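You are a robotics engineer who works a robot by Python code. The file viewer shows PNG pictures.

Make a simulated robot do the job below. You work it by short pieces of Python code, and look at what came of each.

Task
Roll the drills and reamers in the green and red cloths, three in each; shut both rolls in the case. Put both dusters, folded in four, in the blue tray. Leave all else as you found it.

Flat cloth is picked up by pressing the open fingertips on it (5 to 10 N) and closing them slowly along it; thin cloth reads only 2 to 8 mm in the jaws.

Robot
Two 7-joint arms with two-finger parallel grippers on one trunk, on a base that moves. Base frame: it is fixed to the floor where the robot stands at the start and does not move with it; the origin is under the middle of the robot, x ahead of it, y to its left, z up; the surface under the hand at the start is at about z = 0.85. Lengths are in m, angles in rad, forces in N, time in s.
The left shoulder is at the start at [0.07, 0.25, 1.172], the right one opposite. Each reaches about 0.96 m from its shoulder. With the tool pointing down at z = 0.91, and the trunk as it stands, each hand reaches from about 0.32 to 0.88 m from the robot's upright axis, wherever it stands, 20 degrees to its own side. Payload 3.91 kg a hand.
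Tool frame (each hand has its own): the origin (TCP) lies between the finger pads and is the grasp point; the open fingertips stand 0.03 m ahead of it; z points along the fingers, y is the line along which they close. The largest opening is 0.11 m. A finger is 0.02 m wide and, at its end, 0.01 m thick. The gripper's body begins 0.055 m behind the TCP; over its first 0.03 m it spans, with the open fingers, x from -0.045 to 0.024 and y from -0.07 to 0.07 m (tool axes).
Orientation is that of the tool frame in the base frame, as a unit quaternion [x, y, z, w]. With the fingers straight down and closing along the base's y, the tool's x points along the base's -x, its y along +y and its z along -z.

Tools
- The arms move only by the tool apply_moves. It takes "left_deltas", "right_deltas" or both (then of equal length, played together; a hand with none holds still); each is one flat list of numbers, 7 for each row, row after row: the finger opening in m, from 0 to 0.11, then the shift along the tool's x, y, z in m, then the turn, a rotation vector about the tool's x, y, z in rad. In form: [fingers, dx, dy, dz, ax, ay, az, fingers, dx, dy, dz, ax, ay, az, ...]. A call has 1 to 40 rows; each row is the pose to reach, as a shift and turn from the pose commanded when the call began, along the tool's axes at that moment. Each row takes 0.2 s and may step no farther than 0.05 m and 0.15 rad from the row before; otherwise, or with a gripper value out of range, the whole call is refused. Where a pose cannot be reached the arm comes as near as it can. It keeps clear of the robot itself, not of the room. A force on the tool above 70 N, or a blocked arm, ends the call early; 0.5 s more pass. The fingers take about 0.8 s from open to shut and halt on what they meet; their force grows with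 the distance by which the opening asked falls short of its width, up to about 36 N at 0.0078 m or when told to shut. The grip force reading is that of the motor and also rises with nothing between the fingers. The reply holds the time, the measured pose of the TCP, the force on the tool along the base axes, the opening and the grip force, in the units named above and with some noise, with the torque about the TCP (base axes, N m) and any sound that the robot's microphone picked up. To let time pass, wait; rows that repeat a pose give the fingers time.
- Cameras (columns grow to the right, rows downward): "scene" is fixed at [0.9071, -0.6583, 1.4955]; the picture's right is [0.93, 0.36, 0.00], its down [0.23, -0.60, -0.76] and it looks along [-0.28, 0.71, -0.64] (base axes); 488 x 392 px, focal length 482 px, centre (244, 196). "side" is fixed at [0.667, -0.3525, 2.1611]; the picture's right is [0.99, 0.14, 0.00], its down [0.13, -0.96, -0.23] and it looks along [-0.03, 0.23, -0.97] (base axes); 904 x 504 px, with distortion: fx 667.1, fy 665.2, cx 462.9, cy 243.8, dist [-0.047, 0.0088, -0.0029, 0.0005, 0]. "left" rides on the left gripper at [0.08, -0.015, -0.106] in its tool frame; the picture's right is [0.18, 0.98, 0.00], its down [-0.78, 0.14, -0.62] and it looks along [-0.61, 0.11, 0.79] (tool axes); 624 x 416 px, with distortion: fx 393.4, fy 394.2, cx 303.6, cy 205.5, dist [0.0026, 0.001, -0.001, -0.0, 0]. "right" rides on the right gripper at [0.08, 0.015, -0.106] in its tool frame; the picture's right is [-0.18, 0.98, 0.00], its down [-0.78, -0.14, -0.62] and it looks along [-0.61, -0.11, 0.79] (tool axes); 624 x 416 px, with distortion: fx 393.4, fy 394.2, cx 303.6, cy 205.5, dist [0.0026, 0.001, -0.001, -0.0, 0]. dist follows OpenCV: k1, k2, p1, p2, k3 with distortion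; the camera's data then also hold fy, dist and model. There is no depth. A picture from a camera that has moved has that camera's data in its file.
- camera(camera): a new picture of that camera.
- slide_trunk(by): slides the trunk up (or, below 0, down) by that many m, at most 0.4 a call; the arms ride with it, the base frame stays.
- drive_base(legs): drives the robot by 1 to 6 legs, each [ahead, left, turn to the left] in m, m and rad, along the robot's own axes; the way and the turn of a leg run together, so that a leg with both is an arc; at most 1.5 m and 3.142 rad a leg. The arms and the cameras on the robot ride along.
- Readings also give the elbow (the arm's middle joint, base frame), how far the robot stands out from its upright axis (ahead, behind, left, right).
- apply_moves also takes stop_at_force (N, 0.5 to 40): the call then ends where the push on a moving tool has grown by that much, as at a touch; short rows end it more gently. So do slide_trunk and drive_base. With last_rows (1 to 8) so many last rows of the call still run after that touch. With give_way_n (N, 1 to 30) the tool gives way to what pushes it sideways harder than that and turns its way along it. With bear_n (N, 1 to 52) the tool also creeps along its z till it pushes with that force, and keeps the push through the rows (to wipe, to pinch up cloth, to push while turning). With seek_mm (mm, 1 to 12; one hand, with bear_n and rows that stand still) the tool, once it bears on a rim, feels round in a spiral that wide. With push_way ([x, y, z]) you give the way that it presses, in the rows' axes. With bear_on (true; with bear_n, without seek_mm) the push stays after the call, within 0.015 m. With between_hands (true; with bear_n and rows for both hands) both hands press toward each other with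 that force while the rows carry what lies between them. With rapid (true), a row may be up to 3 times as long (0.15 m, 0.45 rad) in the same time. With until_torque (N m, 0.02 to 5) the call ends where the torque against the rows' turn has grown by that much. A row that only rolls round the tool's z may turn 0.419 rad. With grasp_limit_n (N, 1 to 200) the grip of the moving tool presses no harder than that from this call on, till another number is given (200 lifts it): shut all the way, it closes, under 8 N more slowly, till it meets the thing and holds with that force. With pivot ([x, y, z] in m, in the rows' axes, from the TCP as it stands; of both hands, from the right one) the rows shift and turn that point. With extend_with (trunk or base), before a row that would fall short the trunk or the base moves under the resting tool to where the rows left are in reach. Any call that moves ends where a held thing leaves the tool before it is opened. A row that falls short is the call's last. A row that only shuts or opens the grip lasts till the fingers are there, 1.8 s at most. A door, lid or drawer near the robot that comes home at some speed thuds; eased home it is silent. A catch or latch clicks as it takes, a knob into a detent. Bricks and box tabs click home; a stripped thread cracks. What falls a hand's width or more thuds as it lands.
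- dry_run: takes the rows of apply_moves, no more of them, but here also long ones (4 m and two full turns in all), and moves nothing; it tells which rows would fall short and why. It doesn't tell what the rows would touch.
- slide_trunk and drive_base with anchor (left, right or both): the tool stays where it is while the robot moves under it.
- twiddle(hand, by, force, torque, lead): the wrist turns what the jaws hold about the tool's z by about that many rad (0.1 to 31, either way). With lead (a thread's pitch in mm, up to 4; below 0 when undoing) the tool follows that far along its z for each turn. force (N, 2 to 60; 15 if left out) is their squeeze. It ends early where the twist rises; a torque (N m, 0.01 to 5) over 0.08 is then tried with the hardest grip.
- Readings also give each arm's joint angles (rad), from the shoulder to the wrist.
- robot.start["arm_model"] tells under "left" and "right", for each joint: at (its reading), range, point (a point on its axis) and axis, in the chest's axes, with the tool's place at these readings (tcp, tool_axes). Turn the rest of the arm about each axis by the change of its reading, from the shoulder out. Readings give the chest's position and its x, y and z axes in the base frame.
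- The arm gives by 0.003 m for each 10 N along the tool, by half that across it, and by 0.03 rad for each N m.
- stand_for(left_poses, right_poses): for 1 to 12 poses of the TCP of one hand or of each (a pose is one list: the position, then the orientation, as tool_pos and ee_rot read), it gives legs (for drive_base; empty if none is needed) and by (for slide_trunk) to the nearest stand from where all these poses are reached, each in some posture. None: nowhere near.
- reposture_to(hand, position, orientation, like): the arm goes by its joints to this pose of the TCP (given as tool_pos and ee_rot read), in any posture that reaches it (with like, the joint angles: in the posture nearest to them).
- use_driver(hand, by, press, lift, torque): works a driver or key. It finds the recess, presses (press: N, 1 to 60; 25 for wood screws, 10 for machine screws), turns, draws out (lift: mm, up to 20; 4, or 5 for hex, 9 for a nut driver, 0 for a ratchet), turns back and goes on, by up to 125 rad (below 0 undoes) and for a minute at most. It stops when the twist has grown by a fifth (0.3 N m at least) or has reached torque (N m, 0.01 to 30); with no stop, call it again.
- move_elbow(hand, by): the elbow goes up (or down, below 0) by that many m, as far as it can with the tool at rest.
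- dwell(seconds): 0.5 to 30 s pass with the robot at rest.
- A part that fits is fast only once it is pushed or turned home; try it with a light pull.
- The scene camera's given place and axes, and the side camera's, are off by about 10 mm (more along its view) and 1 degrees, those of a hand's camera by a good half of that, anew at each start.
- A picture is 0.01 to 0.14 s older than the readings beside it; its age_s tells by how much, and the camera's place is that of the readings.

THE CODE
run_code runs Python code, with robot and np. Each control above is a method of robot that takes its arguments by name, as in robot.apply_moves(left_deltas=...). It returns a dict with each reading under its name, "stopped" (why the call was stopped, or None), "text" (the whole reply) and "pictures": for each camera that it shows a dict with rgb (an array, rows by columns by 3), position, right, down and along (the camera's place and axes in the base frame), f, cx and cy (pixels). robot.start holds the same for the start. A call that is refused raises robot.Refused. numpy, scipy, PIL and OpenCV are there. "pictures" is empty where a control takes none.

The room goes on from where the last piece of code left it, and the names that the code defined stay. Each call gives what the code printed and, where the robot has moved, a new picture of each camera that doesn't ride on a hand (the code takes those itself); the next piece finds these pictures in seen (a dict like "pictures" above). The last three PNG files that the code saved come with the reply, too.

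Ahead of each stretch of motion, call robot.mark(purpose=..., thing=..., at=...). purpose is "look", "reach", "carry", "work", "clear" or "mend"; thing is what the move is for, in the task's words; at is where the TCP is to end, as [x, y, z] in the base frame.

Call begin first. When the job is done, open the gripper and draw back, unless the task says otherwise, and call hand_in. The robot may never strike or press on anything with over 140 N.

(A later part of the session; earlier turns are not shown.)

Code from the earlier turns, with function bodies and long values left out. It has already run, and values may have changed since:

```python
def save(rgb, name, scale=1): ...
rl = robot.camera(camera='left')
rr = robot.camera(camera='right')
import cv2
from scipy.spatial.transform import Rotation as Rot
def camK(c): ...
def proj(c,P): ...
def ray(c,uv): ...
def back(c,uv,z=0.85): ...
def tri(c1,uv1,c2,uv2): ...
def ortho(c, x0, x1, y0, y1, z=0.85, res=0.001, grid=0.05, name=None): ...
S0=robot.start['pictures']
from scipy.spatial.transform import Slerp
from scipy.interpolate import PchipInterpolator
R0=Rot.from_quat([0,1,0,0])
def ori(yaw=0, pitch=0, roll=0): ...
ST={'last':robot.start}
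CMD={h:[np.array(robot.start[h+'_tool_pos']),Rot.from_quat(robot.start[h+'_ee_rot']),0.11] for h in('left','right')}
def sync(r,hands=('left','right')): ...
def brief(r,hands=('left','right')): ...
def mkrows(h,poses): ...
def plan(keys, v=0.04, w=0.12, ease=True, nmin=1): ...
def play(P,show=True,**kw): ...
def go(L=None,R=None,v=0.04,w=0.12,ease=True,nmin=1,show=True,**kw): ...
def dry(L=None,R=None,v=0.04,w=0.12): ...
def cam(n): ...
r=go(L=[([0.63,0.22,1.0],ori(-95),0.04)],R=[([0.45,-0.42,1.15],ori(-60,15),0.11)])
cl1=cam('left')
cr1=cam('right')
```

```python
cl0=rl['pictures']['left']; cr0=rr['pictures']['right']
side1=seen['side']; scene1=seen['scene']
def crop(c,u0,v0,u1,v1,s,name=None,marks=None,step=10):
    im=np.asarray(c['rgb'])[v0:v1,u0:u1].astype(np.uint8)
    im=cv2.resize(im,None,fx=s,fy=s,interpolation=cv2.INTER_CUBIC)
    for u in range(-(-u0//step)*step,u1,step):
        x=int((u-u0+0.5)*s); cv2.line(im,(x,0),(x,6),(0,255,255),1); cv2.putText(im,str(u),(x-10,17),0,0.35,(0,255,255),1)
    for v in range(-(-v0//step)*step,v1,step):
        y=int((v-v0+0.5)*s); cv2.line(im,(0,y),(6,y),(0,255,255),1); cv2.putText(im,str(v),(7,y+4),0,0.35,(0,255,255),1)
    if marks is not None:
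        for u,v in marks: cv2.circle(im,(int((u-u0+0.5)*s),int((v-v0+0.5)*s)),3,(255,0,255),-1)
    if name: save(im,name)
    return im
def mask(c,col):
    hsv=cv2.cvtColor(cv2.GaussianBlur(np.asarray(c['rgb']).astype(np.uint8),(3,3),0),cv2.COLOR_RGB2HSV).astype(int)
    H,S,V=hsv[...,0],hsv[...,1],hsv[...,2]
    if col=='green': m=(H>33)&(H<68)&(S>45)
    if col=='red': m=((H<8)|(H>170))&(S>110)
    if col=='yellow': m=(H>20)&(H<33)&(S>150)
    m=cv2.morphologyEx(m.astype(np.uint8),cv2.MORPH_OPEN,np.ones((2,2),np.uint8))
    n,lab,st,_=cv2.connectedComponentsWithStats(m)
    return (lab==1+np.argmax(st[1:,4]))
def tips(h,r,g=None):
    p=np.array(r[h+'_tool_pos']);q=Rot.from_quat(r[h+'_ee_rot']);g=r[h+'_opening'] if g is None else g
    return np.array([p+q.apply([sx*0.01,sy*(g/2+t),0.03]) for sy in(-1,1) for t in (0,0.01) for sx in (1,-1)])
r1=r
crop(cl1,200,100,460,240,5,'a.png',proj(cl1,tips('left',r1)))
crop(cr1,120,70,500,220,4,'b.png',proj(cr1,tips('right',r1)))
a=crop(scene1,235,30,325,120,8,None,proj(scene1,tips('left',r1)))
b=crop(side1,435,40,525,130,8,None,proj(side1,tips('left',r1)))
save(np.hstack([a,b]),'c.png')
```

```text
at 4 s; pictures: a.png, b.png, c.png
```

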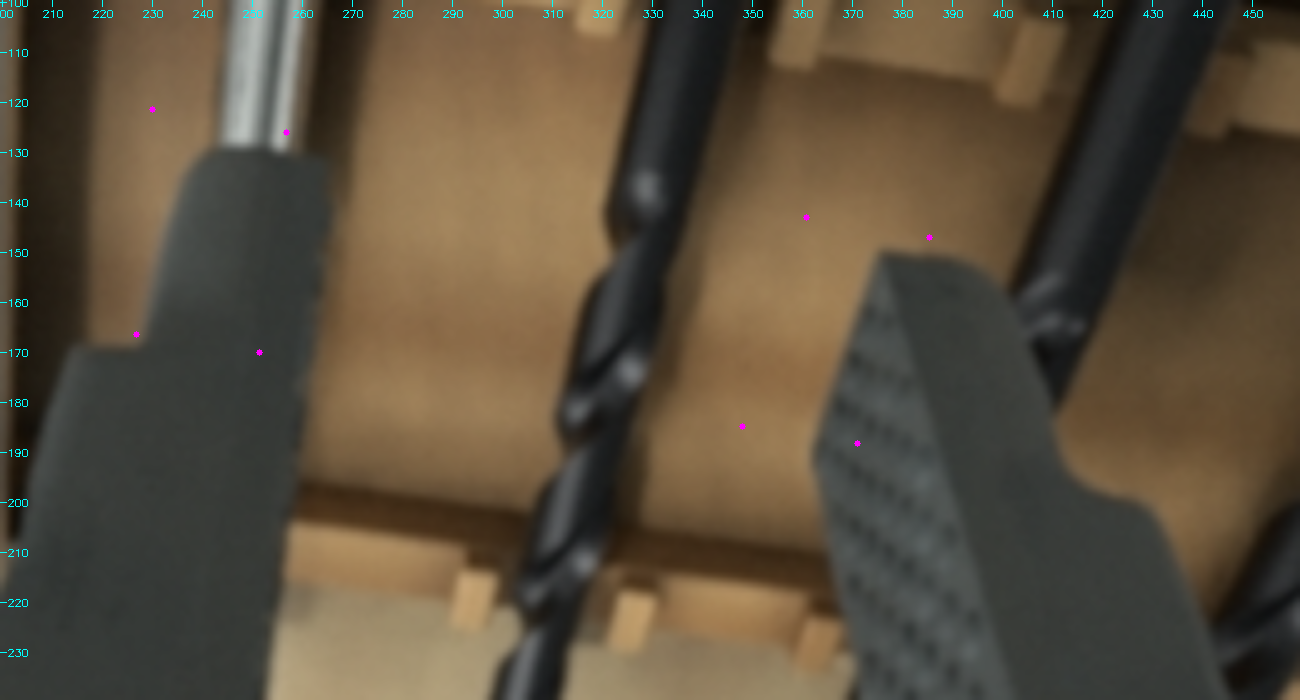

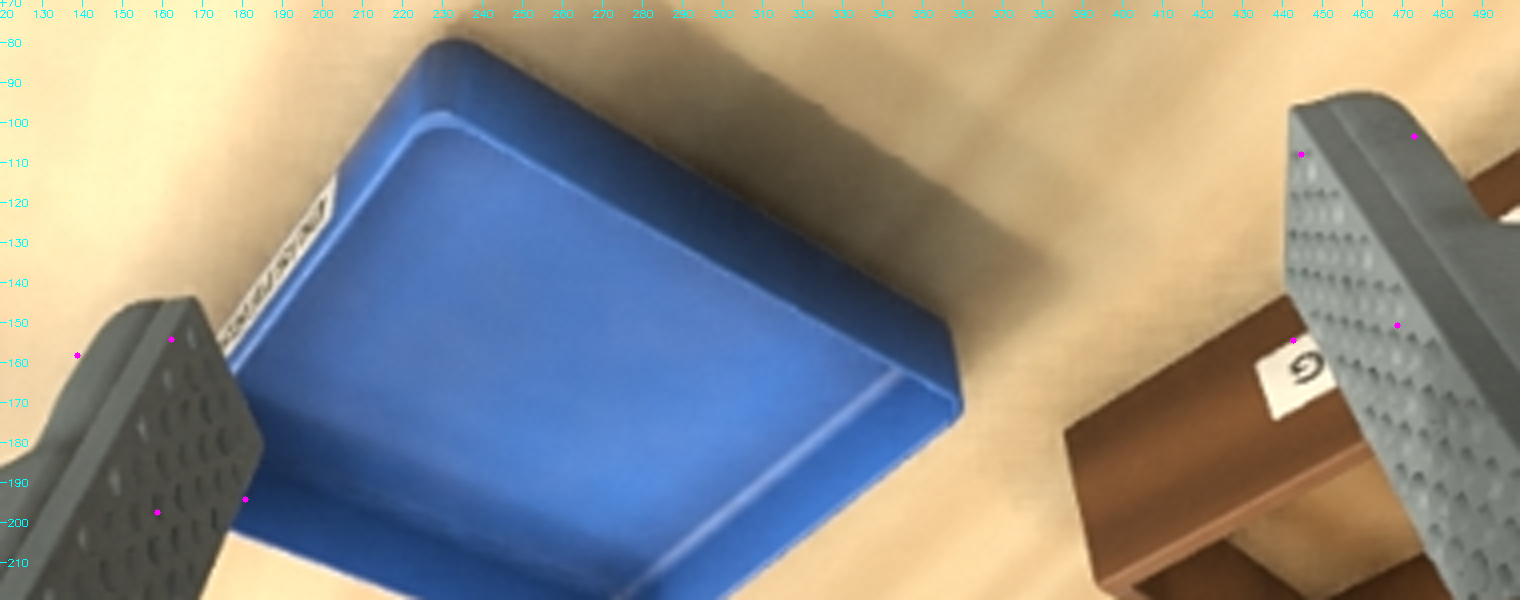

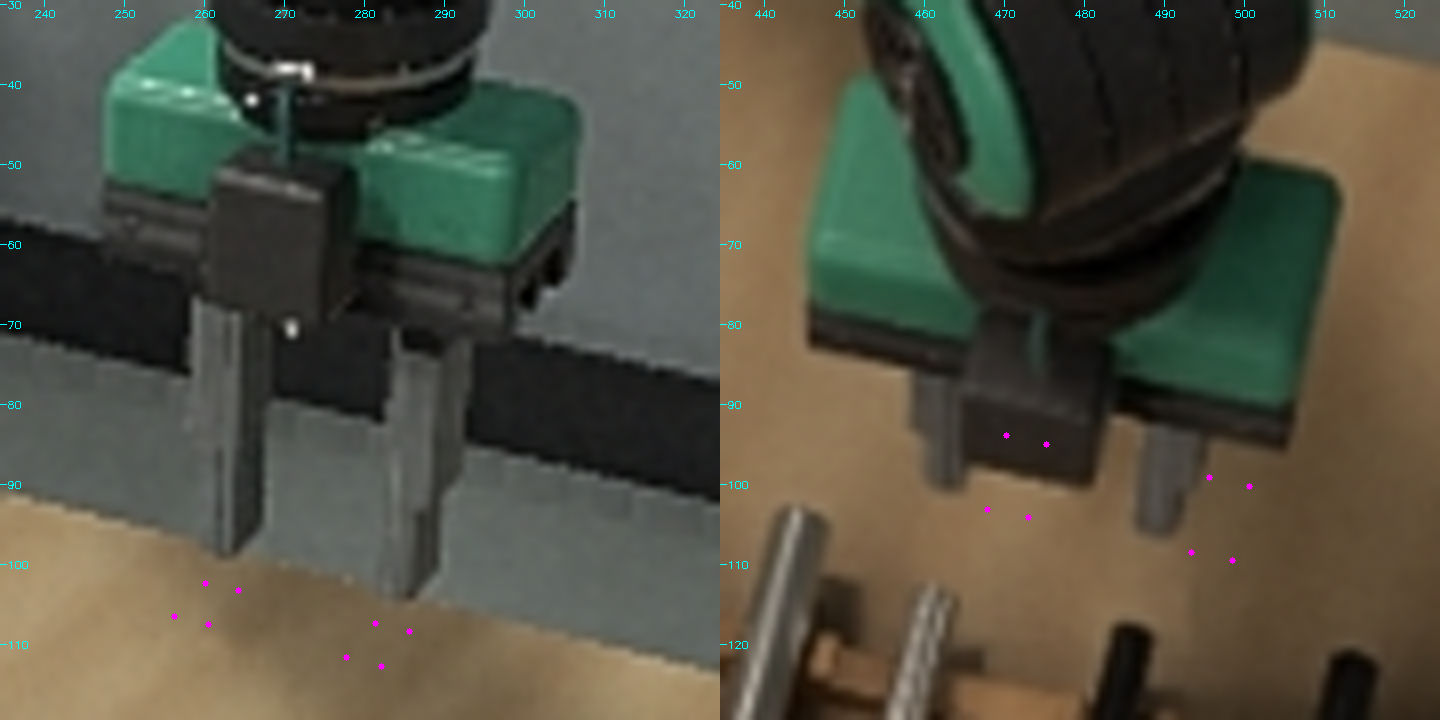

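```python
def corners(c,col,guess):
    m=mask(c,col); pts=np.argwhere(m)[:,::-1].astype(float); out=[]
    cen=pts.mean(0)
    for g in guess:
        g=np.array(g,float); near=pts[np.linalg.norm(pts-g,axis=1)<8]
        d=(g-cen)/np.linalg.norm(g-cen)
        out.append(near[np.argmax(near@d)]+0.7*d)
    return np.round(out,1)
print('side',corners(side1,'green',[(353,202),(484,235),(459,339),(323,304)]),corners(side1,'red',[(315,336),(452,371),(424,485)]),corners(side1,'yellow',[(514,227),(648,264),(618,400),(478,359)]))
print('scene',corners(scene1,'green',[(142,175),(258,217),(198,298),(70,239)]),corners(scene1,'red',[(48,262),(180,327)]),corners(scene1,'yellow',[(290,216),(435,273),(213,321)]))
crop(scene1,155,105,355,215,7,'a.png')
crop(side1,355,90,565,215,7,'b.png')
crop(cl0,0,0,230,290,4,'c.png')
```

```text
side [[354.6 203.4]
 [484.6 236.7]
 [458.4 339.5]
 [323.3 304.2]] [[316.6 336.5]
 [452.6 372.7]
 [424.4 485.6]] [[514.6 229.4]
 [647.6 266.6]
 [617.4 400.6]
 [479.4 360.3]]
scene [[142.7 176.4]
 [256.7 217.9]
 [198.3 298.6]
 [ 72.3 241. ]] [[ 47.8 264.3]
 [179.7 327.9]] [[289.7 218.4]
 [435.7 274.8]
 [214.3 322.1]]
at 4 s; pictures: a.png, b.png, c.png
```

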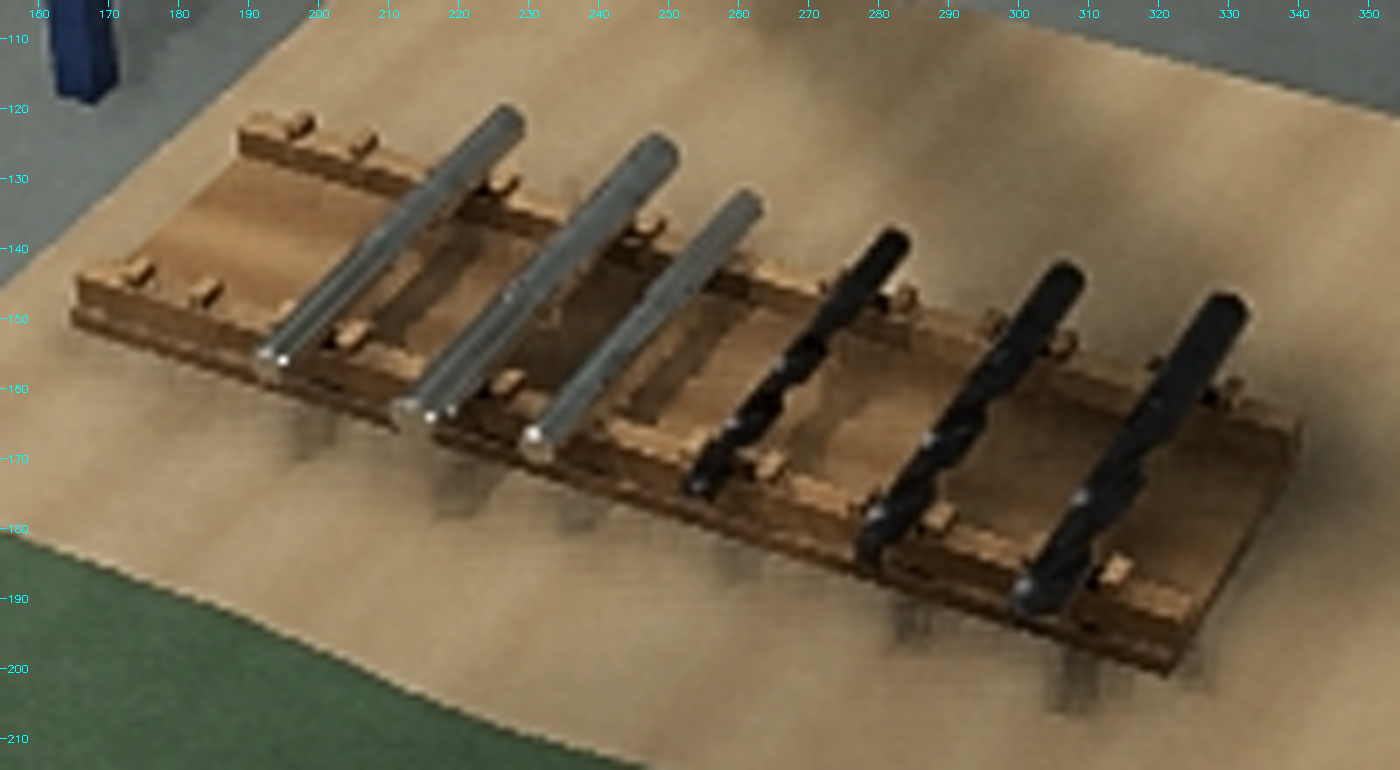

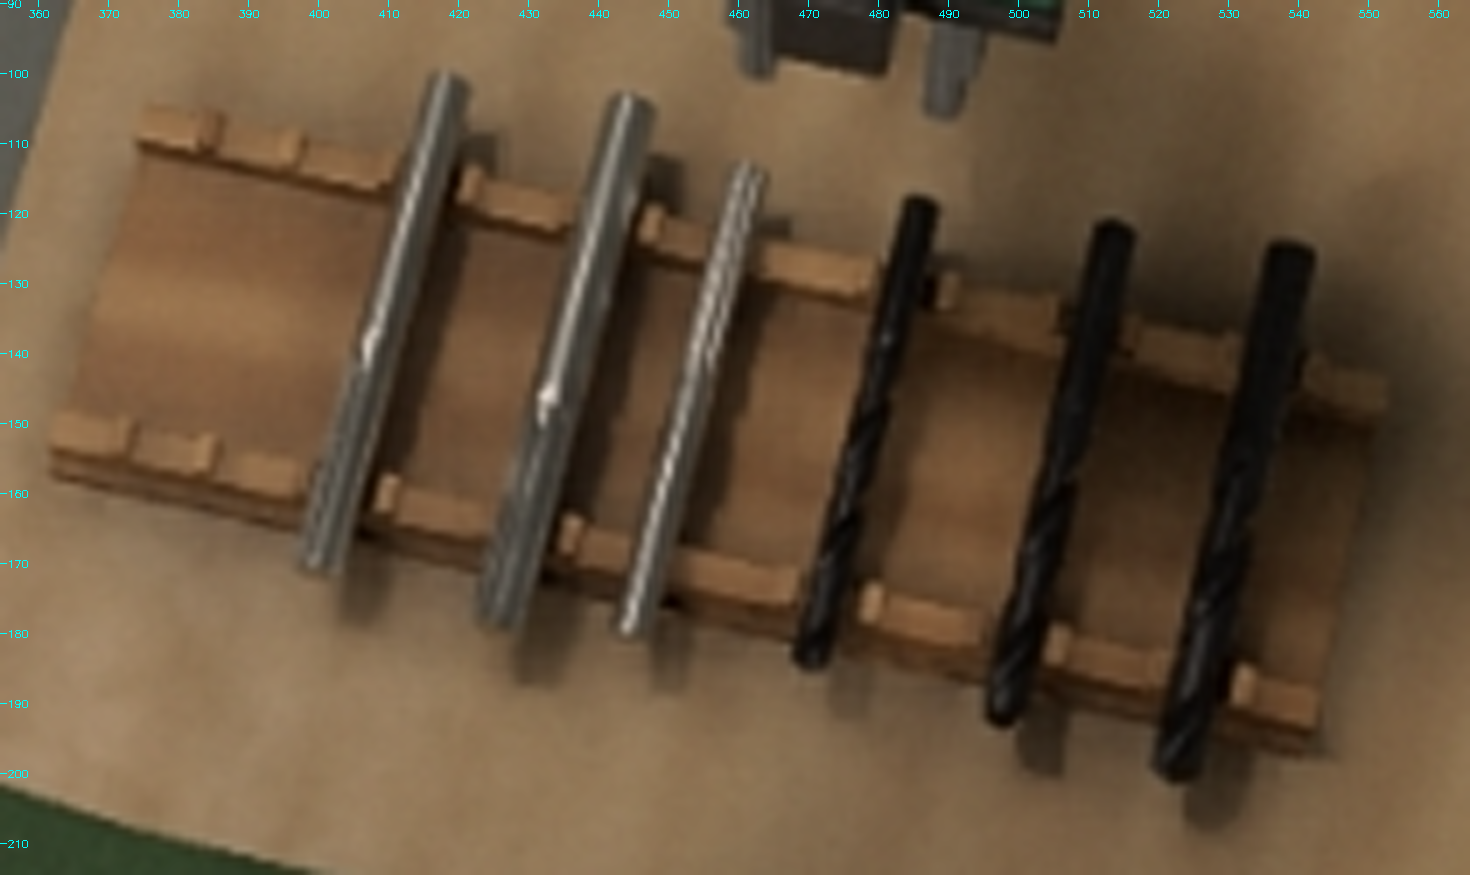

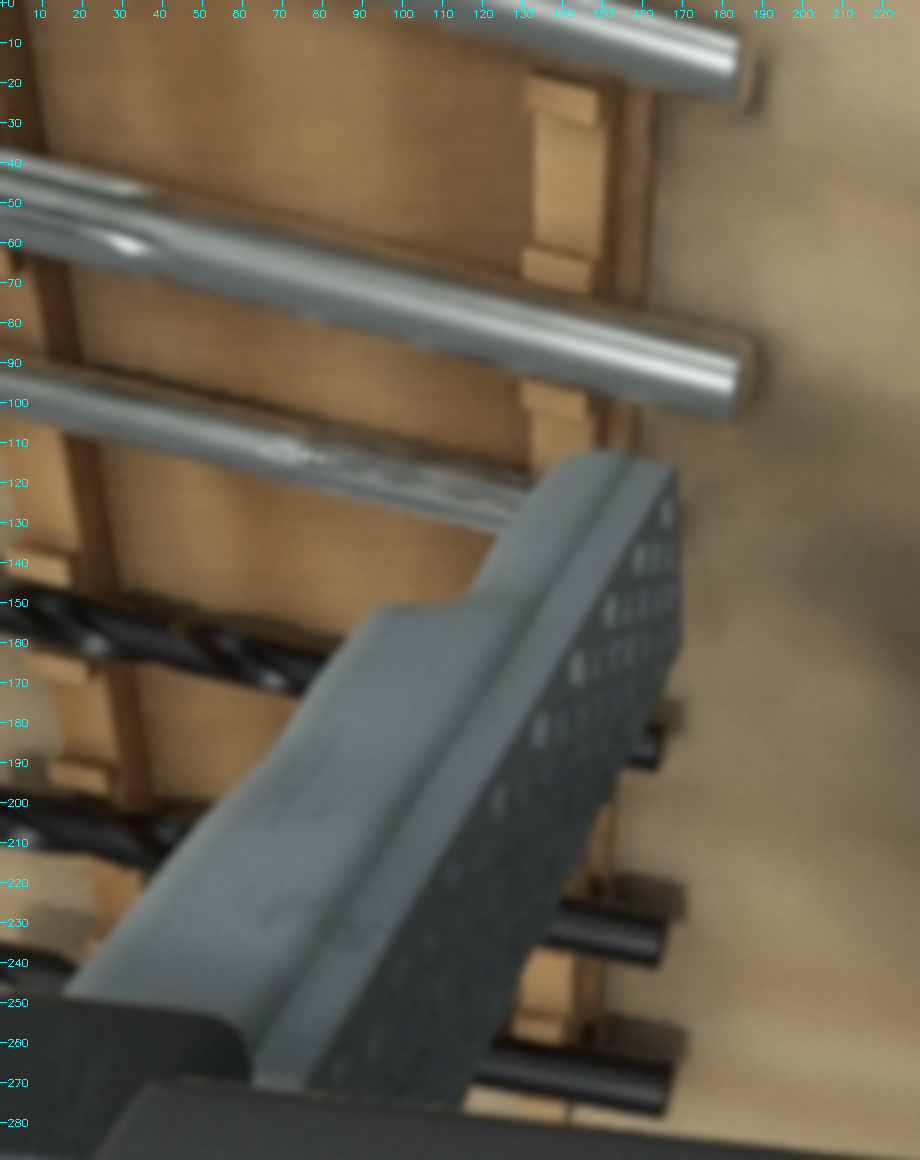

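```python
from scipy.optimize import least_squares
CAL={k:np.zeros(6) for k in('side','scene','left','right')}
def corr(c,d):
    R=np.array([c['right'],c['down'],c['along']],float)
    u,_,vt=np.linalg.svd(R); R=u@vt
    c2=dict(c); c2['position']=np.array(c['position'])+d[:3]@R
    R2=Rot.from_rotvec(d[3:]).as_matrix()@R
    c2['right'],c2['down'],c2['along']=R2
    return c2
views={'side':('side',side1),'scene':('scene',scene1),'cl0':('left',cl0),'cl1':('left',cl1),'cr0':('right',cr0),'cr1':('right',cr1)}
obs={
'R1a':dict(scene=(227.1,122.1),side=(418.8,100.4),cl0=(185,16.5),cl1=(84.5,2.5)),
'R1b':dict(scene=(193.4,156.2),side=(400.2,171.2),cl1=(117,228.5)),
'R2a':dict(scene=(248.4,126.5),side=(444.8,103.5),cl0=(185.5,95),cl1=(190.5,13.5)),
'R2b':dict(scene=(213.8,164.2),side=(425.6,178.9),cr0=(581,81)),
'R3a':dict(scene=(261.1,133.9),side=(461.6,113.2),cl1=(259,47)),
'R3b':dict(scene=(231.4,167.9),side=(444.2,180.1),cr0=(571.7,129)),
'D1a':dict(scene=(282.1,139.2),side=(486.1,118.2),cl0=(165,186.5),cl1=(348.5,60)),
'D1b':dict(scene=(254.5,174.2),side=(470.2,184.9),cl1=(303.5,243.5)),
'D2a':dict(scene=(306.6,144.5),side=(513.9,121.8),cl0=(165.5,234.5),cl1=(445,72.5)),
'D2b':dict(scene=(278.5,184.2),side=(497.5,193.2)),
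'D3a':dict(scene=(329.5,149.2),side=(539.2,124.8),cl0=(167,272),cl1=(531.5,78)),
'D3b':dict(scene=(302.4,190.5),side=(522.5,200.9)),
'gNL':dict(scene=(142.2,175.0),side=(353.5,201.8),cl1=(41.5,258)),
'gFL':dict(scene=(258,217.2),side=(484.8,235),cl1=(337,295),cr0=(433.7,221)),
'gFR':dict(scene=(198.2,298.4),side=(458.6,339.5),cr0=(211,232.3)),
'gNR':dict(scene=(70,239.2),side=(322.5,304)),
'rNL':dict(scene=(47.3,262.3),side=(315.5,335)),
'rFL':dict(scene=(180,327),side=(452.8,371)),
'rFR':dict(side=(424.2,485.6),cr1=(415,60.5)),
'yNL':dict(scene=(289.2,216),side=(513.5,226.5)),
'yFL':dict(scene=(435.4,272.6),side=(648.2,264.5)),
'yNR':dict(scene=(212.4,321.6),side=(477.5,359.3)),
'tNL':dict(scene=(222,87.7),side=(387,19.3)),
}
def toolpt(h,r,p): return np.array(r[h+'_tool_pos'])+Rot.from_quat(r[h+'_ee_rot']).apply(p)
s0=robot.start; g1=0.0405/2
known=[('cl1',toolpt('left',r1,[.01,-g1,.03]),(265.5,131.5),1.5),('cl1',toolpt('left',r1,[.01,g1,.03]),(375.5,149.5),1.5),('cl1',toolpt('left',r1,[-.01,g1,.03]),(362,191),1.5),
('cl0',toolpt('left',s0,[.01,-.055,.03]),(168.5,115.5),1.5),('cl0',toolpt('left',s0,[-.01,-.055,.03]),(170,162),1.5),('cl0',toolpt('left',s0,[.01,.055,.03]),(464.3,163.7),1.5),('cl0',toolpt('left',s0,[-.01,.055,.03]),(441.7,201.7),1.5),
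('cr1',toolpt('right',r1,[.01,-.055,.03]),(168,143.5),1.5),('cr1',toolpt('right',r1,[-.01,-.055,.03]),(185.5,181),1.5),('cr1',toolpt('right',r1,[.01,.055,.03]),(442,95.5),1.5),('cr1',toolpt('right',r1,[-.01,.055,.03]),(440.5,142),1.5),
('scene',toolpt('left',r1,[-.01,-g1-.004,.03]),(262.5,99),1.5),('scene',toolpt('left',r1,[-.01,g1+.004,.03]),(284.5,104.3),1.5),
('side',toolpt('left',r1,[-.01,-g1-.004,.03]),(463,101),1.5),('side',toolpt('left',r1,[-.01,g1+.004,.03]),(489.3,106.3),1.5),
('scene',toolpt('right',s0,[0,-.063,.03]),(117.8,181.5),2),('scene',toolpt('right',s0,[0,.055,.03]),(154.5,142.2),2),
('scene',toolpt('left',s0,[0,-.063,.03]),(231.8,58.8),2),('scene',toolpt('left',s0,[0,.055,.03]),(252.2,38.2),2)]
names=list(obs); cn=['side','scene','left','right']; hv=['cl0','cl1','cr0','cr1']
def unpack(x):
    cal={k:x[6*i:6*i+6] for i,k in enumerate(cn)}
    off={k:x[25+6*i:31+6*i] for i,k in enumerate(hv)}
    return cal,x[24],off,x[49:].reshape(-1,3)
def res(x,verbose=False):
    cal,zt,off,P=unpack(x); out=[]
    C={k:corr(c,cal[n]) for k,(n,c) in views.items()}
    C2={k:(corr(C[k],off[k]) if k in off else C[k]) for k in C}
    for n,p in zip(names,P):
        for k,uv in obs[n].items():
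            e=proj(C2[k],p)[0]-uv; out+=list(e/(0.7 if k in('side','scene') else 1.5))
            if verbose and np.abs(e).max()>1.5: print(n,k,e.round(1))
        if n[0] in 'gry': out.append((p[2]-zt-0.001)/0.001)
        if n[0]=='t': out.append((p[2]-zt)/0.001)
    for k,p,uv,s in known:
        e=proj(C[k],p)[0]-uv; out+=list(e/s)
        if verbose: print('known',k,e.round(1))
    for k in cn:
        f=1 if k in('side','scene') else 0.6
        out+=list(cal[k][:3]/(np.array([.007,.007,.012])*f))+list(cal[k][3:]/(0.012*f))
    for k in hv: out+=list(off[k][:3]/0.002)+list(off[k][3:]/0.004)
    out.append((zt-0.85)/0.005)
    return np.array(out)
P0=np.array([back(side1,[obs[n]['side']],0.87 if n[0] in 'RD' else 0.85)[0] for n in names])
sol=least_squares(res,np.r_[np.zeros(24),0.85,np.zeros(24),P0.ravel()],x_scale=0.01)
res(sol.x,True); cal,zt,off,P=unpack(sol.x)
print('cost',sol.cost,'zt',zt)
for k in cal: print(k,cal[k].round(4))
for k in off: print(k,off[k].round(4))
PT=dict(zip(names,P))
for n in names: print(n,PT[n].round(4))
CAL.update(cal)
```

```text
gFL cl1 [-0.2  1.5]
known cl1 [ 2.6 -1.2]
known cl1 [ 0.6 -1.8]
known cl1 [-0.2 -0.4]
known cl0 [-0.3  0.1]
known cl0 [-0.2  1.4]
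known cl0 [-2.4 -0.4]
known cl0 [-0.3  2.2]
known cr1 [-0.1 -1.2]
known cr1 [0. 1.]
known cr1 [0.1 0.4]
known cr1 [-0.1  0.1]
known scene [0.5 0.3]
known scene [-0.8  0.1]
known side [ 0.9 -0.4]
known side [-0.8 -0.6]
known scene [-1.3 -1. ]
known scene [-1.5  0.2]
known scene [ 0.4 -0.6]
known scene [-1.4  0.1]
cost 22.99620226320573 zt 0.8450648725478326
side [ 0.0028 -0.004   0.0048  0.0069 -0.0082 -0.0015]
scene [-0.0074  0.0079  0.0006  0.0086 -0.0001  0.0074]
left [-0.0047 -0.0033  0.0061  0.0032  0.0012 -0.002 ]
right [-0.0003  0.0054 -0.0046  0.0016  0.0017 -0.0016]
cl0 [-0.0003 -0.0011 -0.0003 -0.0017  0.0004 -0.0005]
cl1 [-0.0006  0.0013 -0.0022  0.0024 -0.0016 -0.0001]
cr0 [ 0.0007  0.0004 -0.0001  0.     -0.0009 -0.0001]
cr1 [-0.0005 -0.0002  0.0001 -0.0003  0.001   0.0004]
R1a [0.506  0.2438 0.8726]
R1b [0.4923 0.0853 0.8739]
R2a [0.5607 0.2439 0.8727]
R2b [0.5451 0.0763 0.8728]
R3a [0.5976 0.2291 0.8701]
R3b [0.5834 0.0794 0.8716]
D1a [0.6496 0.2262 0.8697]
D1b [0.6367 0.0781 0.8703]
D2a [0.7074 0.2249 0.8708]
D2b [0.6932 0.0668 0.8706]
D3a [0.76   0.2259 0.8709]
D3b [0.7453 0.0552 0.8791]
gNL [0.4023 0.0163 0.8462]
gFL [ 0.6796 -0.0151  0.8456]
gFR [ 0.6553 -0.2342  0.8457]
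gNR [ 0.3782 -0.201   0.8462]
rNL [ 0.3759 -0.263   0.8462]
rFL [ 0.6529 -0.2951  0.8461]
rFR [ 0.6288 -0.514   0.8461]
yNL [0.735  0.0093 0.8462]
yFL [ 1.0137 -0.0331  0.846 ]
yNR [ 0.6963 -0.267   0.8461]
tNL [0.4041 0.4406 0.8451]
at 4 s; pictures: none, as the robot has not moved
```

```python
def cc(n,c): return corr(c,CAL[n])
def cam(n): return cc(n,robot.camera(camera=n)['pictures'][n])
def grip(h,g,n=1,**kw):
    hs=[h] if isinstance(h,str) else h
    return play({k:[(CMD[k][0],CMD[k][1],g)]*n for k in hs},**kw)
TOOL={k:(PT[k+'a']+PT[k+'b'])/2 for k in('R1','R2','R3','D1','D2','D3')}
for k in TOOL:
    d=PT[k+'a']-PT[k+'b']; print(k,TOOL[k].round(4),np.linalg.norm(d[:2]).round(3),np.degrees(np.arctan2(-d[0],d[1])).round(1))
p=TOOL['D1']
robot.mark(purpose='reach',thing='drill',at=[p[0],p[1],0.895])
r=go(L=[([p[0],p[1],0.935],ori(-95),0.032),([p[0],p[1],0.895],ori(-95),0.032)],v=[0.035,0.02])
c=cam('left'); save(c['rgb'],'l.png',1.5)
r=grip('left',0.0)
c=cam('left'); save(c['rgb'],'l2.png',1.5)
```

```text
R1 [0.4991 0.1645 0.8733] 0.159 -4.9
R2 [0.5529 0.1601 0.8728] 0.168 -5.3
R3 [0.5905 0.1542 0.8709] 0.15 -5.4
D1 [0.6431 0.1521 0.87  ] 0.149 -5.0
D2 [0.7003 0.1459 0.8707] 0.159 -5.1
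D3 [0.7527 0.1406 0.875 ] 0.171 -4.9
t=5.9 stopped=None
 left pos=[0.6427, 0.1512, 0.8955] F=[0.0, -0.8, 0.7] open=0.0334 gf=0.1 q=[1.3, 0.55, -1.39, 1.53, 1.34, -1.6, -0.7]
 left joints allow a turn about the tool's z of: [2.269, -3.84]
t=6.5 stopped=None
 left pos=[0.6423, 0.1508, 0.8958] F=[0.1, -0.9, 0.7] open=0.0117 gf=35.8 q=[1.3, 0.55, -1.39, 1.53, 1.34, -1.6, -0.7]
 left joints allow a turn about the tool's z of: [2.269, -3.84]
at 7 s; pictures: scene, side, l.png, l2.png
```

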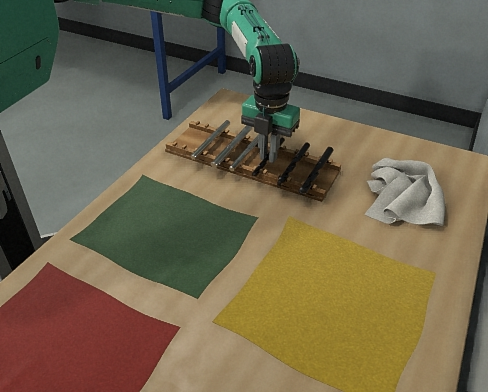

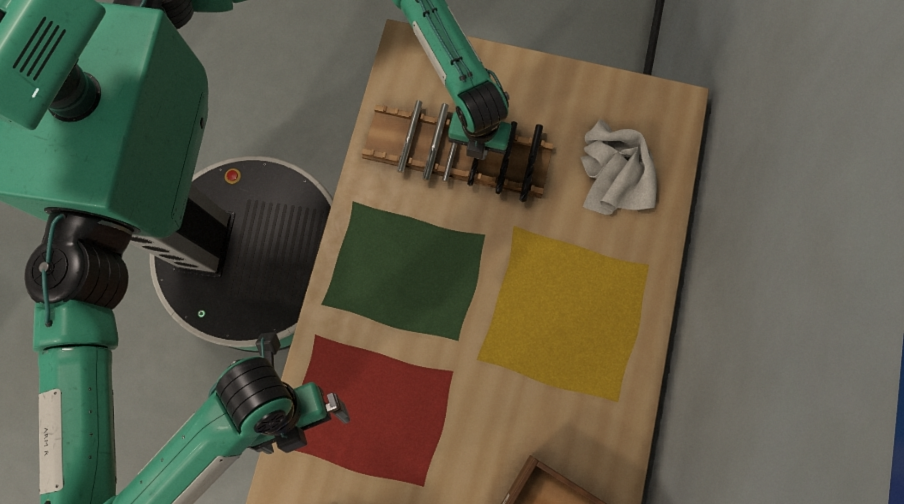

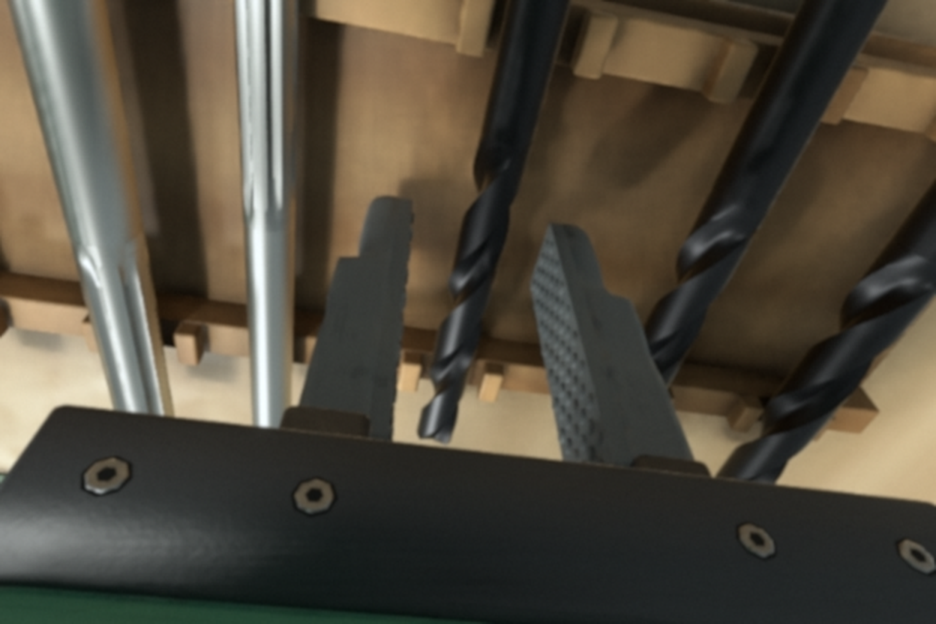

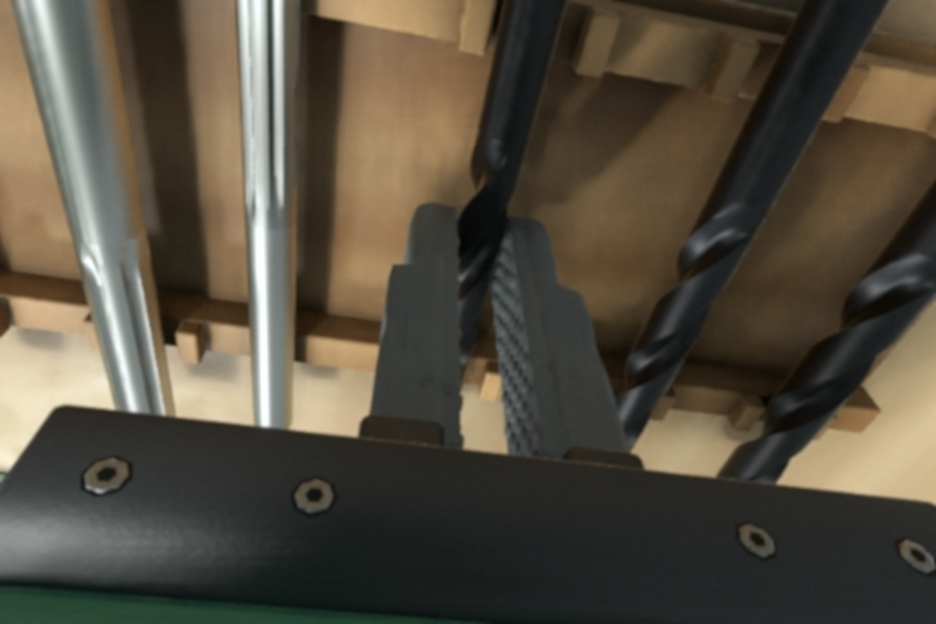

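```python
YAW=-6.5
U=np.array([np.cos(np.radians(YAW)),np.sin(np.radians(YAW)),0]); V=np.array([-U[1],U[0],0]); Z=np.array([0,0,1.])
GF=(PT['gFL']+PT['gFR'])/2; GF[2]=0
def G(s,t,z): return GF-s*U+t*V+z*Z
OL=ori(-90+YAW)
p=CMD['left'][0].copy()
robot.mark(purpose='carry',thing='drill',at=G(0.058,0,0.877).tolist())
r=go(L=[(p+[0,0,0.025],ori(-95),0),(p+[-0.008,-0.06,0.045],ori(-95),0),(G(0.058,0.02,0.92),OL,0),(G(0.058,0,0.888),OL,0)],v=[0.025,0.04,0.045,0.025])
r=go(L=[(G(0.058,0,0.868),OL,0)],v=0.003,ease=False,stop_at_force=3)
c=cam('left'); save(c['rgb'],'l.png',1.5)
```

```text
t=9.1 stopped=None
 left pos=[0.6092, -0.1195, 0.8891] F=[0.0, -0.6, -0.8] open=0.0114 gf=35.7 q=[1.32, -0.02, -1.45, 1.22, 1.29, -1.6, -0.47]
 left joints allow a turn about the tool's z of: [2.443, -3.84]
t=10.8 stopped=stopped in row 6 (left hand): the force on the tool changed by as much as was asked; the commanded pose now lies on the row's line, as far along as the tool got
 left pos=[0.6095, -0.1197, 0.8768] F=[0.0, 0.5, 0.6] open=0.0114 gf=35.4 q=[1.31, -0.02, -1.46, 1.2, 1.28, -1.58, -0.48]
 left joints allow a turn about the tool's z of: [2.443, -3.84] | stopped in row 6 (left hand): the force on the tool changed by as much as was asked; the commanded pose now lies on the row's line, as far along as the tool got
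at 11 s; pictures: scene, side, l.png
```

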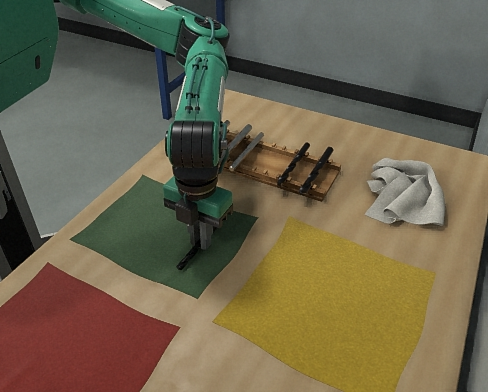

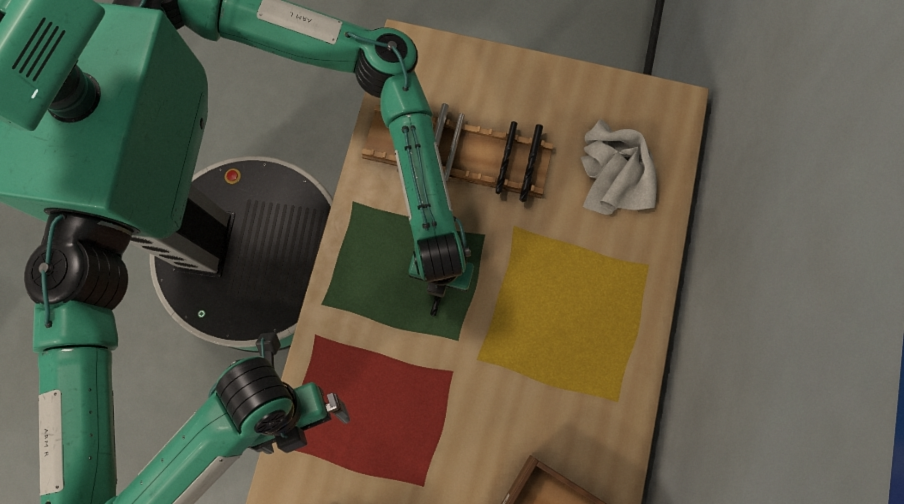

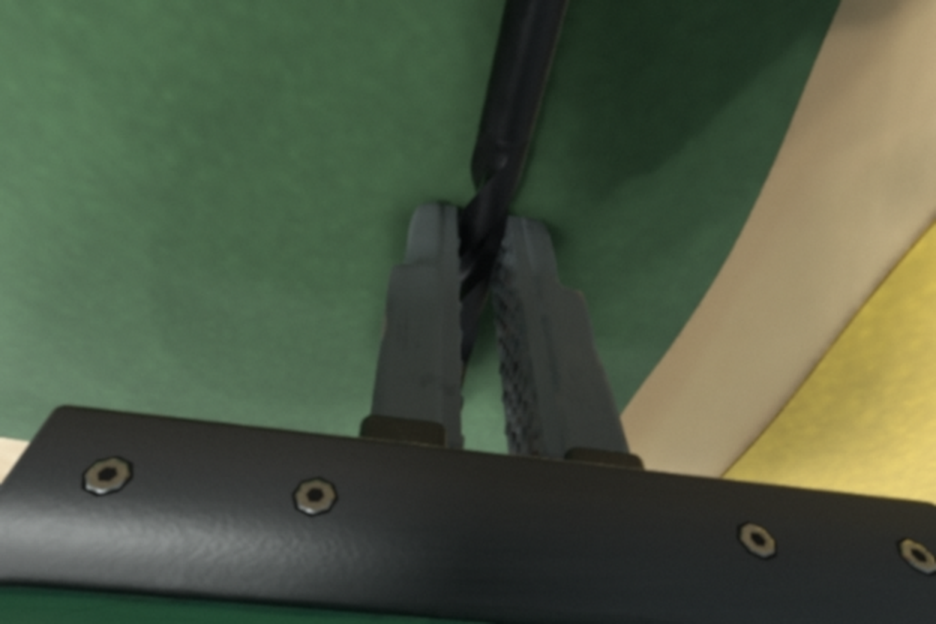

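```python
def release_and_fetch(h,key,O,zg,gopen=0.019):
    p=CMD[h][0].copy(); q=CMD[h][1]; t=TOOL[key]
    robot.mark(purpose='clear',thing='drill' if key[0]=='D' else 'reamer',at=(p+[0,0,0.001]).tolist())
    play({h:[(p+[0,0,0.0007],q,gopen)]*2},show=False)
    robot.mark(purpose='reach',thing='drill' if key[0]=='D' else 'reamer',at=[t[0],t[1],zg])
    a=np.array([p[0],p[1],0.905]); b=np.array([t[0],t[1],0.925])
    k=[(a,q,gopen),(a*0.8+b*0.2+[0,0,0.025],O,0.032),(a*0.2+b*0.8+[0,0,0.022],O,0.032),(b,O,0.032),([t[0],t[1],zg],O,0.032)]
    return play(plan({h:k},v=[0.025,0.045,0.048,0.035,0.02]))
r=release_and_fetch('left','D2',ori(-95),0.8955)
c=cam('left'); save(c['rgb'],'l.png',1.5)
r=grip('left',0.0)
```

```text
t=14.7 stopped=None
 left pos=[0.6998, 0.1472, 0.8957] F=[0.0, 0.1, 0.1] open=0.0321 gf=0.1 q=[1.32, 0.45, -1.37, 1.29, 1.33, -1.59, -0.84]
 left joints allow a turn about the tool's z of: [2.094, -4.014]
t=15.2 stopped=None
 left pos=[0.7003, 0.1468, 0.8959] F=[0.0, 0.7, 0.3] open=0.0136 gf=36.6 q=[1.32, 0.44, -1.37, 1.29, 1.33, -1.59, -0.84]
 left joints allow a turn about the tool's z of: [2.094, -4.014]
at 15 s; pictures: scene, side, l.png
```

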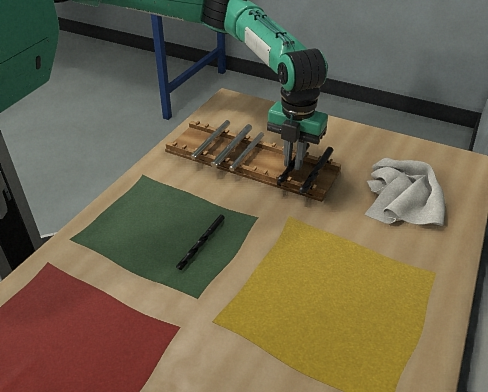

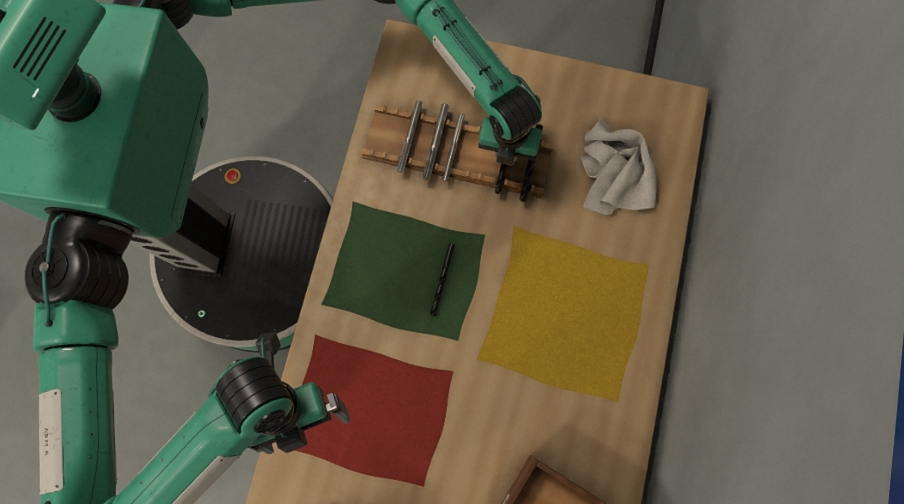

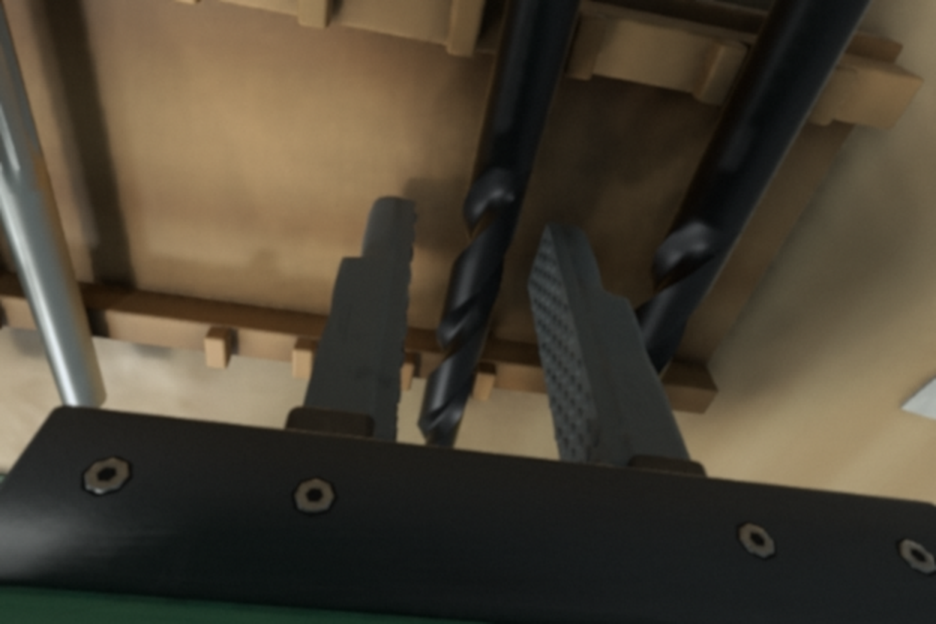

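```python
def carry_place(h,dst,O,thing):
    p=CMD[h][0].copy(); q=CMD[h][1]
    robot.mark(purpose='carry',thing=thing,at=[dst[0],dst[1],0.877])
    a=p+[0,0,0.025]; b=np.array([dst[0],dst[1],0.905])
    k=[(a,q,0),(a*0.8+b*0.2+[0,0,0.022],q,0),(a*0.15+b*0.85+[0,0,0.022],O,0),(b,O,0),([dst[0],dst[1],0.882],O,0)]
    play(plan({h:k},v=[0.025,0.04,0.048,0.035,0.018]),show=False)
    return play(plan({h:[([dst[0],dst[1],0.872],O,0)]},v=0.003,ease=False),stop_at_force=3)
r=carry_place('left',G(0.0835,0.001,0),OL,'drill')
c=cam('left'); save(c['rgb'],'l.png',1.5)
if r['stopped'] and r['left_tool_pos'][2]<0.881:
    r=release_and_fetch('left','D3',ori(-95),0.896,0.0195)
    c=cam('left'); save(c['rgb'],'l2.png',1.5)
    r=grip('left',0.0)
```

```text
t=19.4 stopped=stopped in row 4 (left hand): the force on the tool changed by as much as was asked; the commanded pose now lies on the row's line, as far along as the tool got
 left pos=[0.5843, -0.1143, 0.8773] F=[-0.1, 0.2, -1.0] open=0.0136 gf=36.2 q=[1.29, 0.02, -1.45, 1.32, 1.27, -1.6, -0.4]
 left joints allow a turn about the tool's z of: [2.618, -3.665] | stopped in row 4 (left hand): the force on the tool changed by as much as was asked; the commanded pose now lies on the row's line, as far along as the tool got
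t=23.2 stopped=None
 left pos=[0.7543, 0.1406, 0.8958] F=[0.2, 0.0, -0.3] open=0.0321 gf=0.1 q=[1.35, 0.32, -1.35, 1.01, 1.31, -1.57, -1.0]
 left joints allow a turn about the tool's z of: [1.92, -4.014]
t=23.8 stopped=None
 left pos=[0.7542, 0.1401, 0.8957] F=[0.3, 0.0, -0.3] open=0.0158 gf=36.2 q=[1.35, 0.31, -1.36, 1.01, 1.31, -1.57, -1.0]
 left joints allow a turn about the tool's z of: [1.92, -4.014]
at 24 s; pictures: scene, side, l.png, l2.png
```

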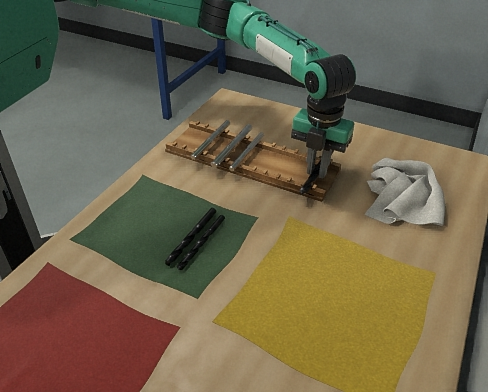

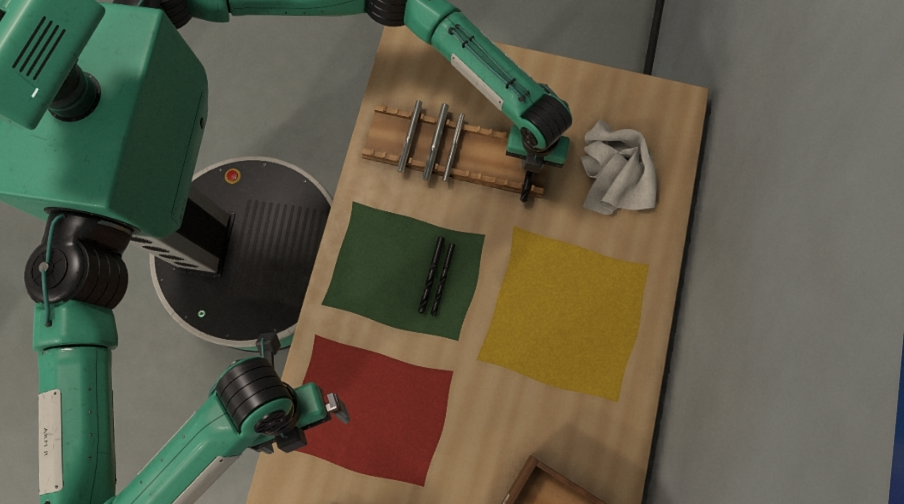

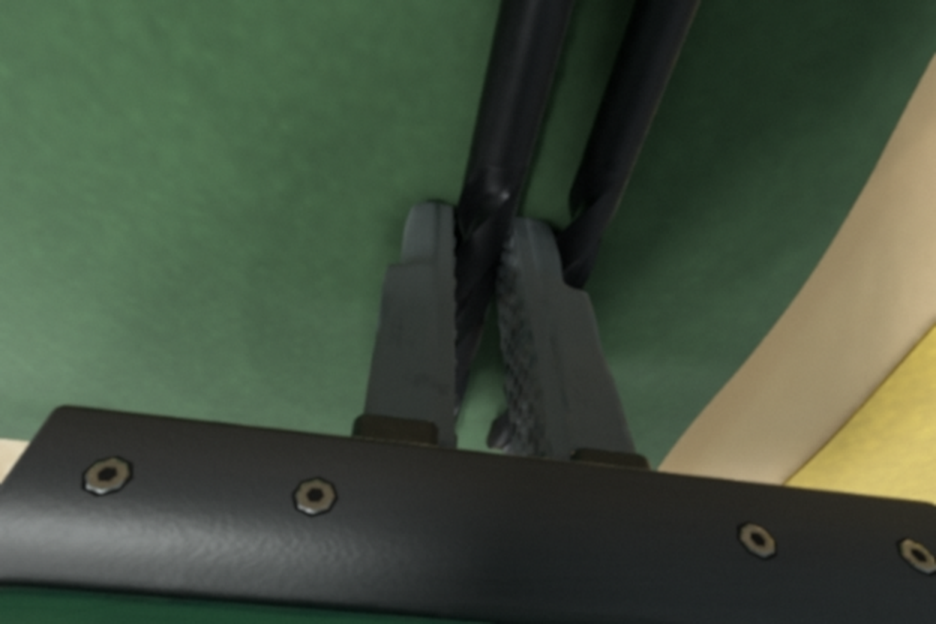

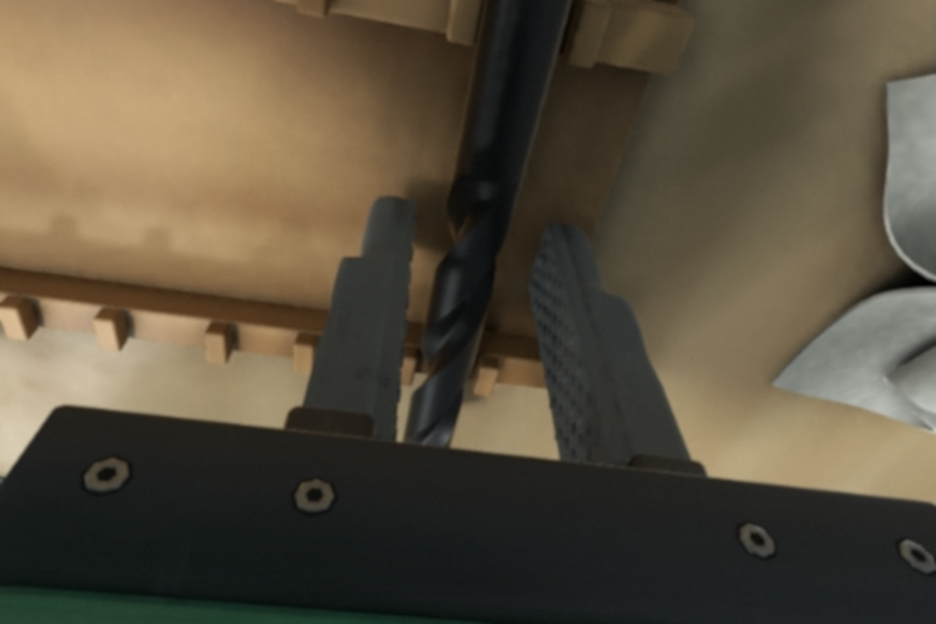

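```python
r=carry_place('left',G(0.1105,0.001,0),OL,'drill')
if r['stopped'] and r['left_tool_pos'][2]<0.881:
    p=CMD['left'][0].copy()
    robot.mark(purpose='clear',thing='drill',at=(p+[0,0,0.001]).tolist())
    play({'left':[(p+[0,0,0.0007],OL,0.022)]*2},show=False)
    robot.mark(purpose='reach',thing='drills',at=G(0.086,0,0.879).tolist())
    r=go(L=[([p[0],p[1],0.899],OL,0.022),(G(0.097,0,0.908),OL,0.06),(G(0.086,0,0.903),OL,0.084)],v=0.012)
    c=cam('left'); save(c['rgb'],'l.png',1.5)
    ortho(c,0.45,0.7,-0.26,0.0,z=0.854,res=0.0004,grid=0.02,name='o.png')
    print(G(0.086,0,0))
```

```text
t=28.2 stopped=stopped in row 4 (left hand): the force on the tool changed by as much as was asked; the commanded pose now lies on the row's line, as far along as the tool got
 left pos=[0.5587, -0.1103, 0.877] F=[0.5, -0.2, -1.9] open=0.0156 gf=36.3 q=[1.27, 0.04, -1.45, 1.42, 1.26, -1.62, -0.35]
 left joints allow a turn about the tool's z of: [2.618, -3.491] | stopped in row 4 (left hand): the force on the tool changed by as much as was asked; the commanded pose now lies on the row's line, as far along as the tool got
t=30.4 stopped=None
 left pos=[0.5813, -0.1154, 0.9029] F=[-0.1, 0.0, 0.0] open=0.0838 gf=0.1 q=[1.31, 0.01, -1.42, 1.34, 1.28, -1.65, -0.39]
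 left joints allow a turn about the tool's z of: [2.618, -3.665]
[ 0.5819935  -0.11491813  0.        ]
at 30 s; pictures: scene, side, l.png, o.png
```

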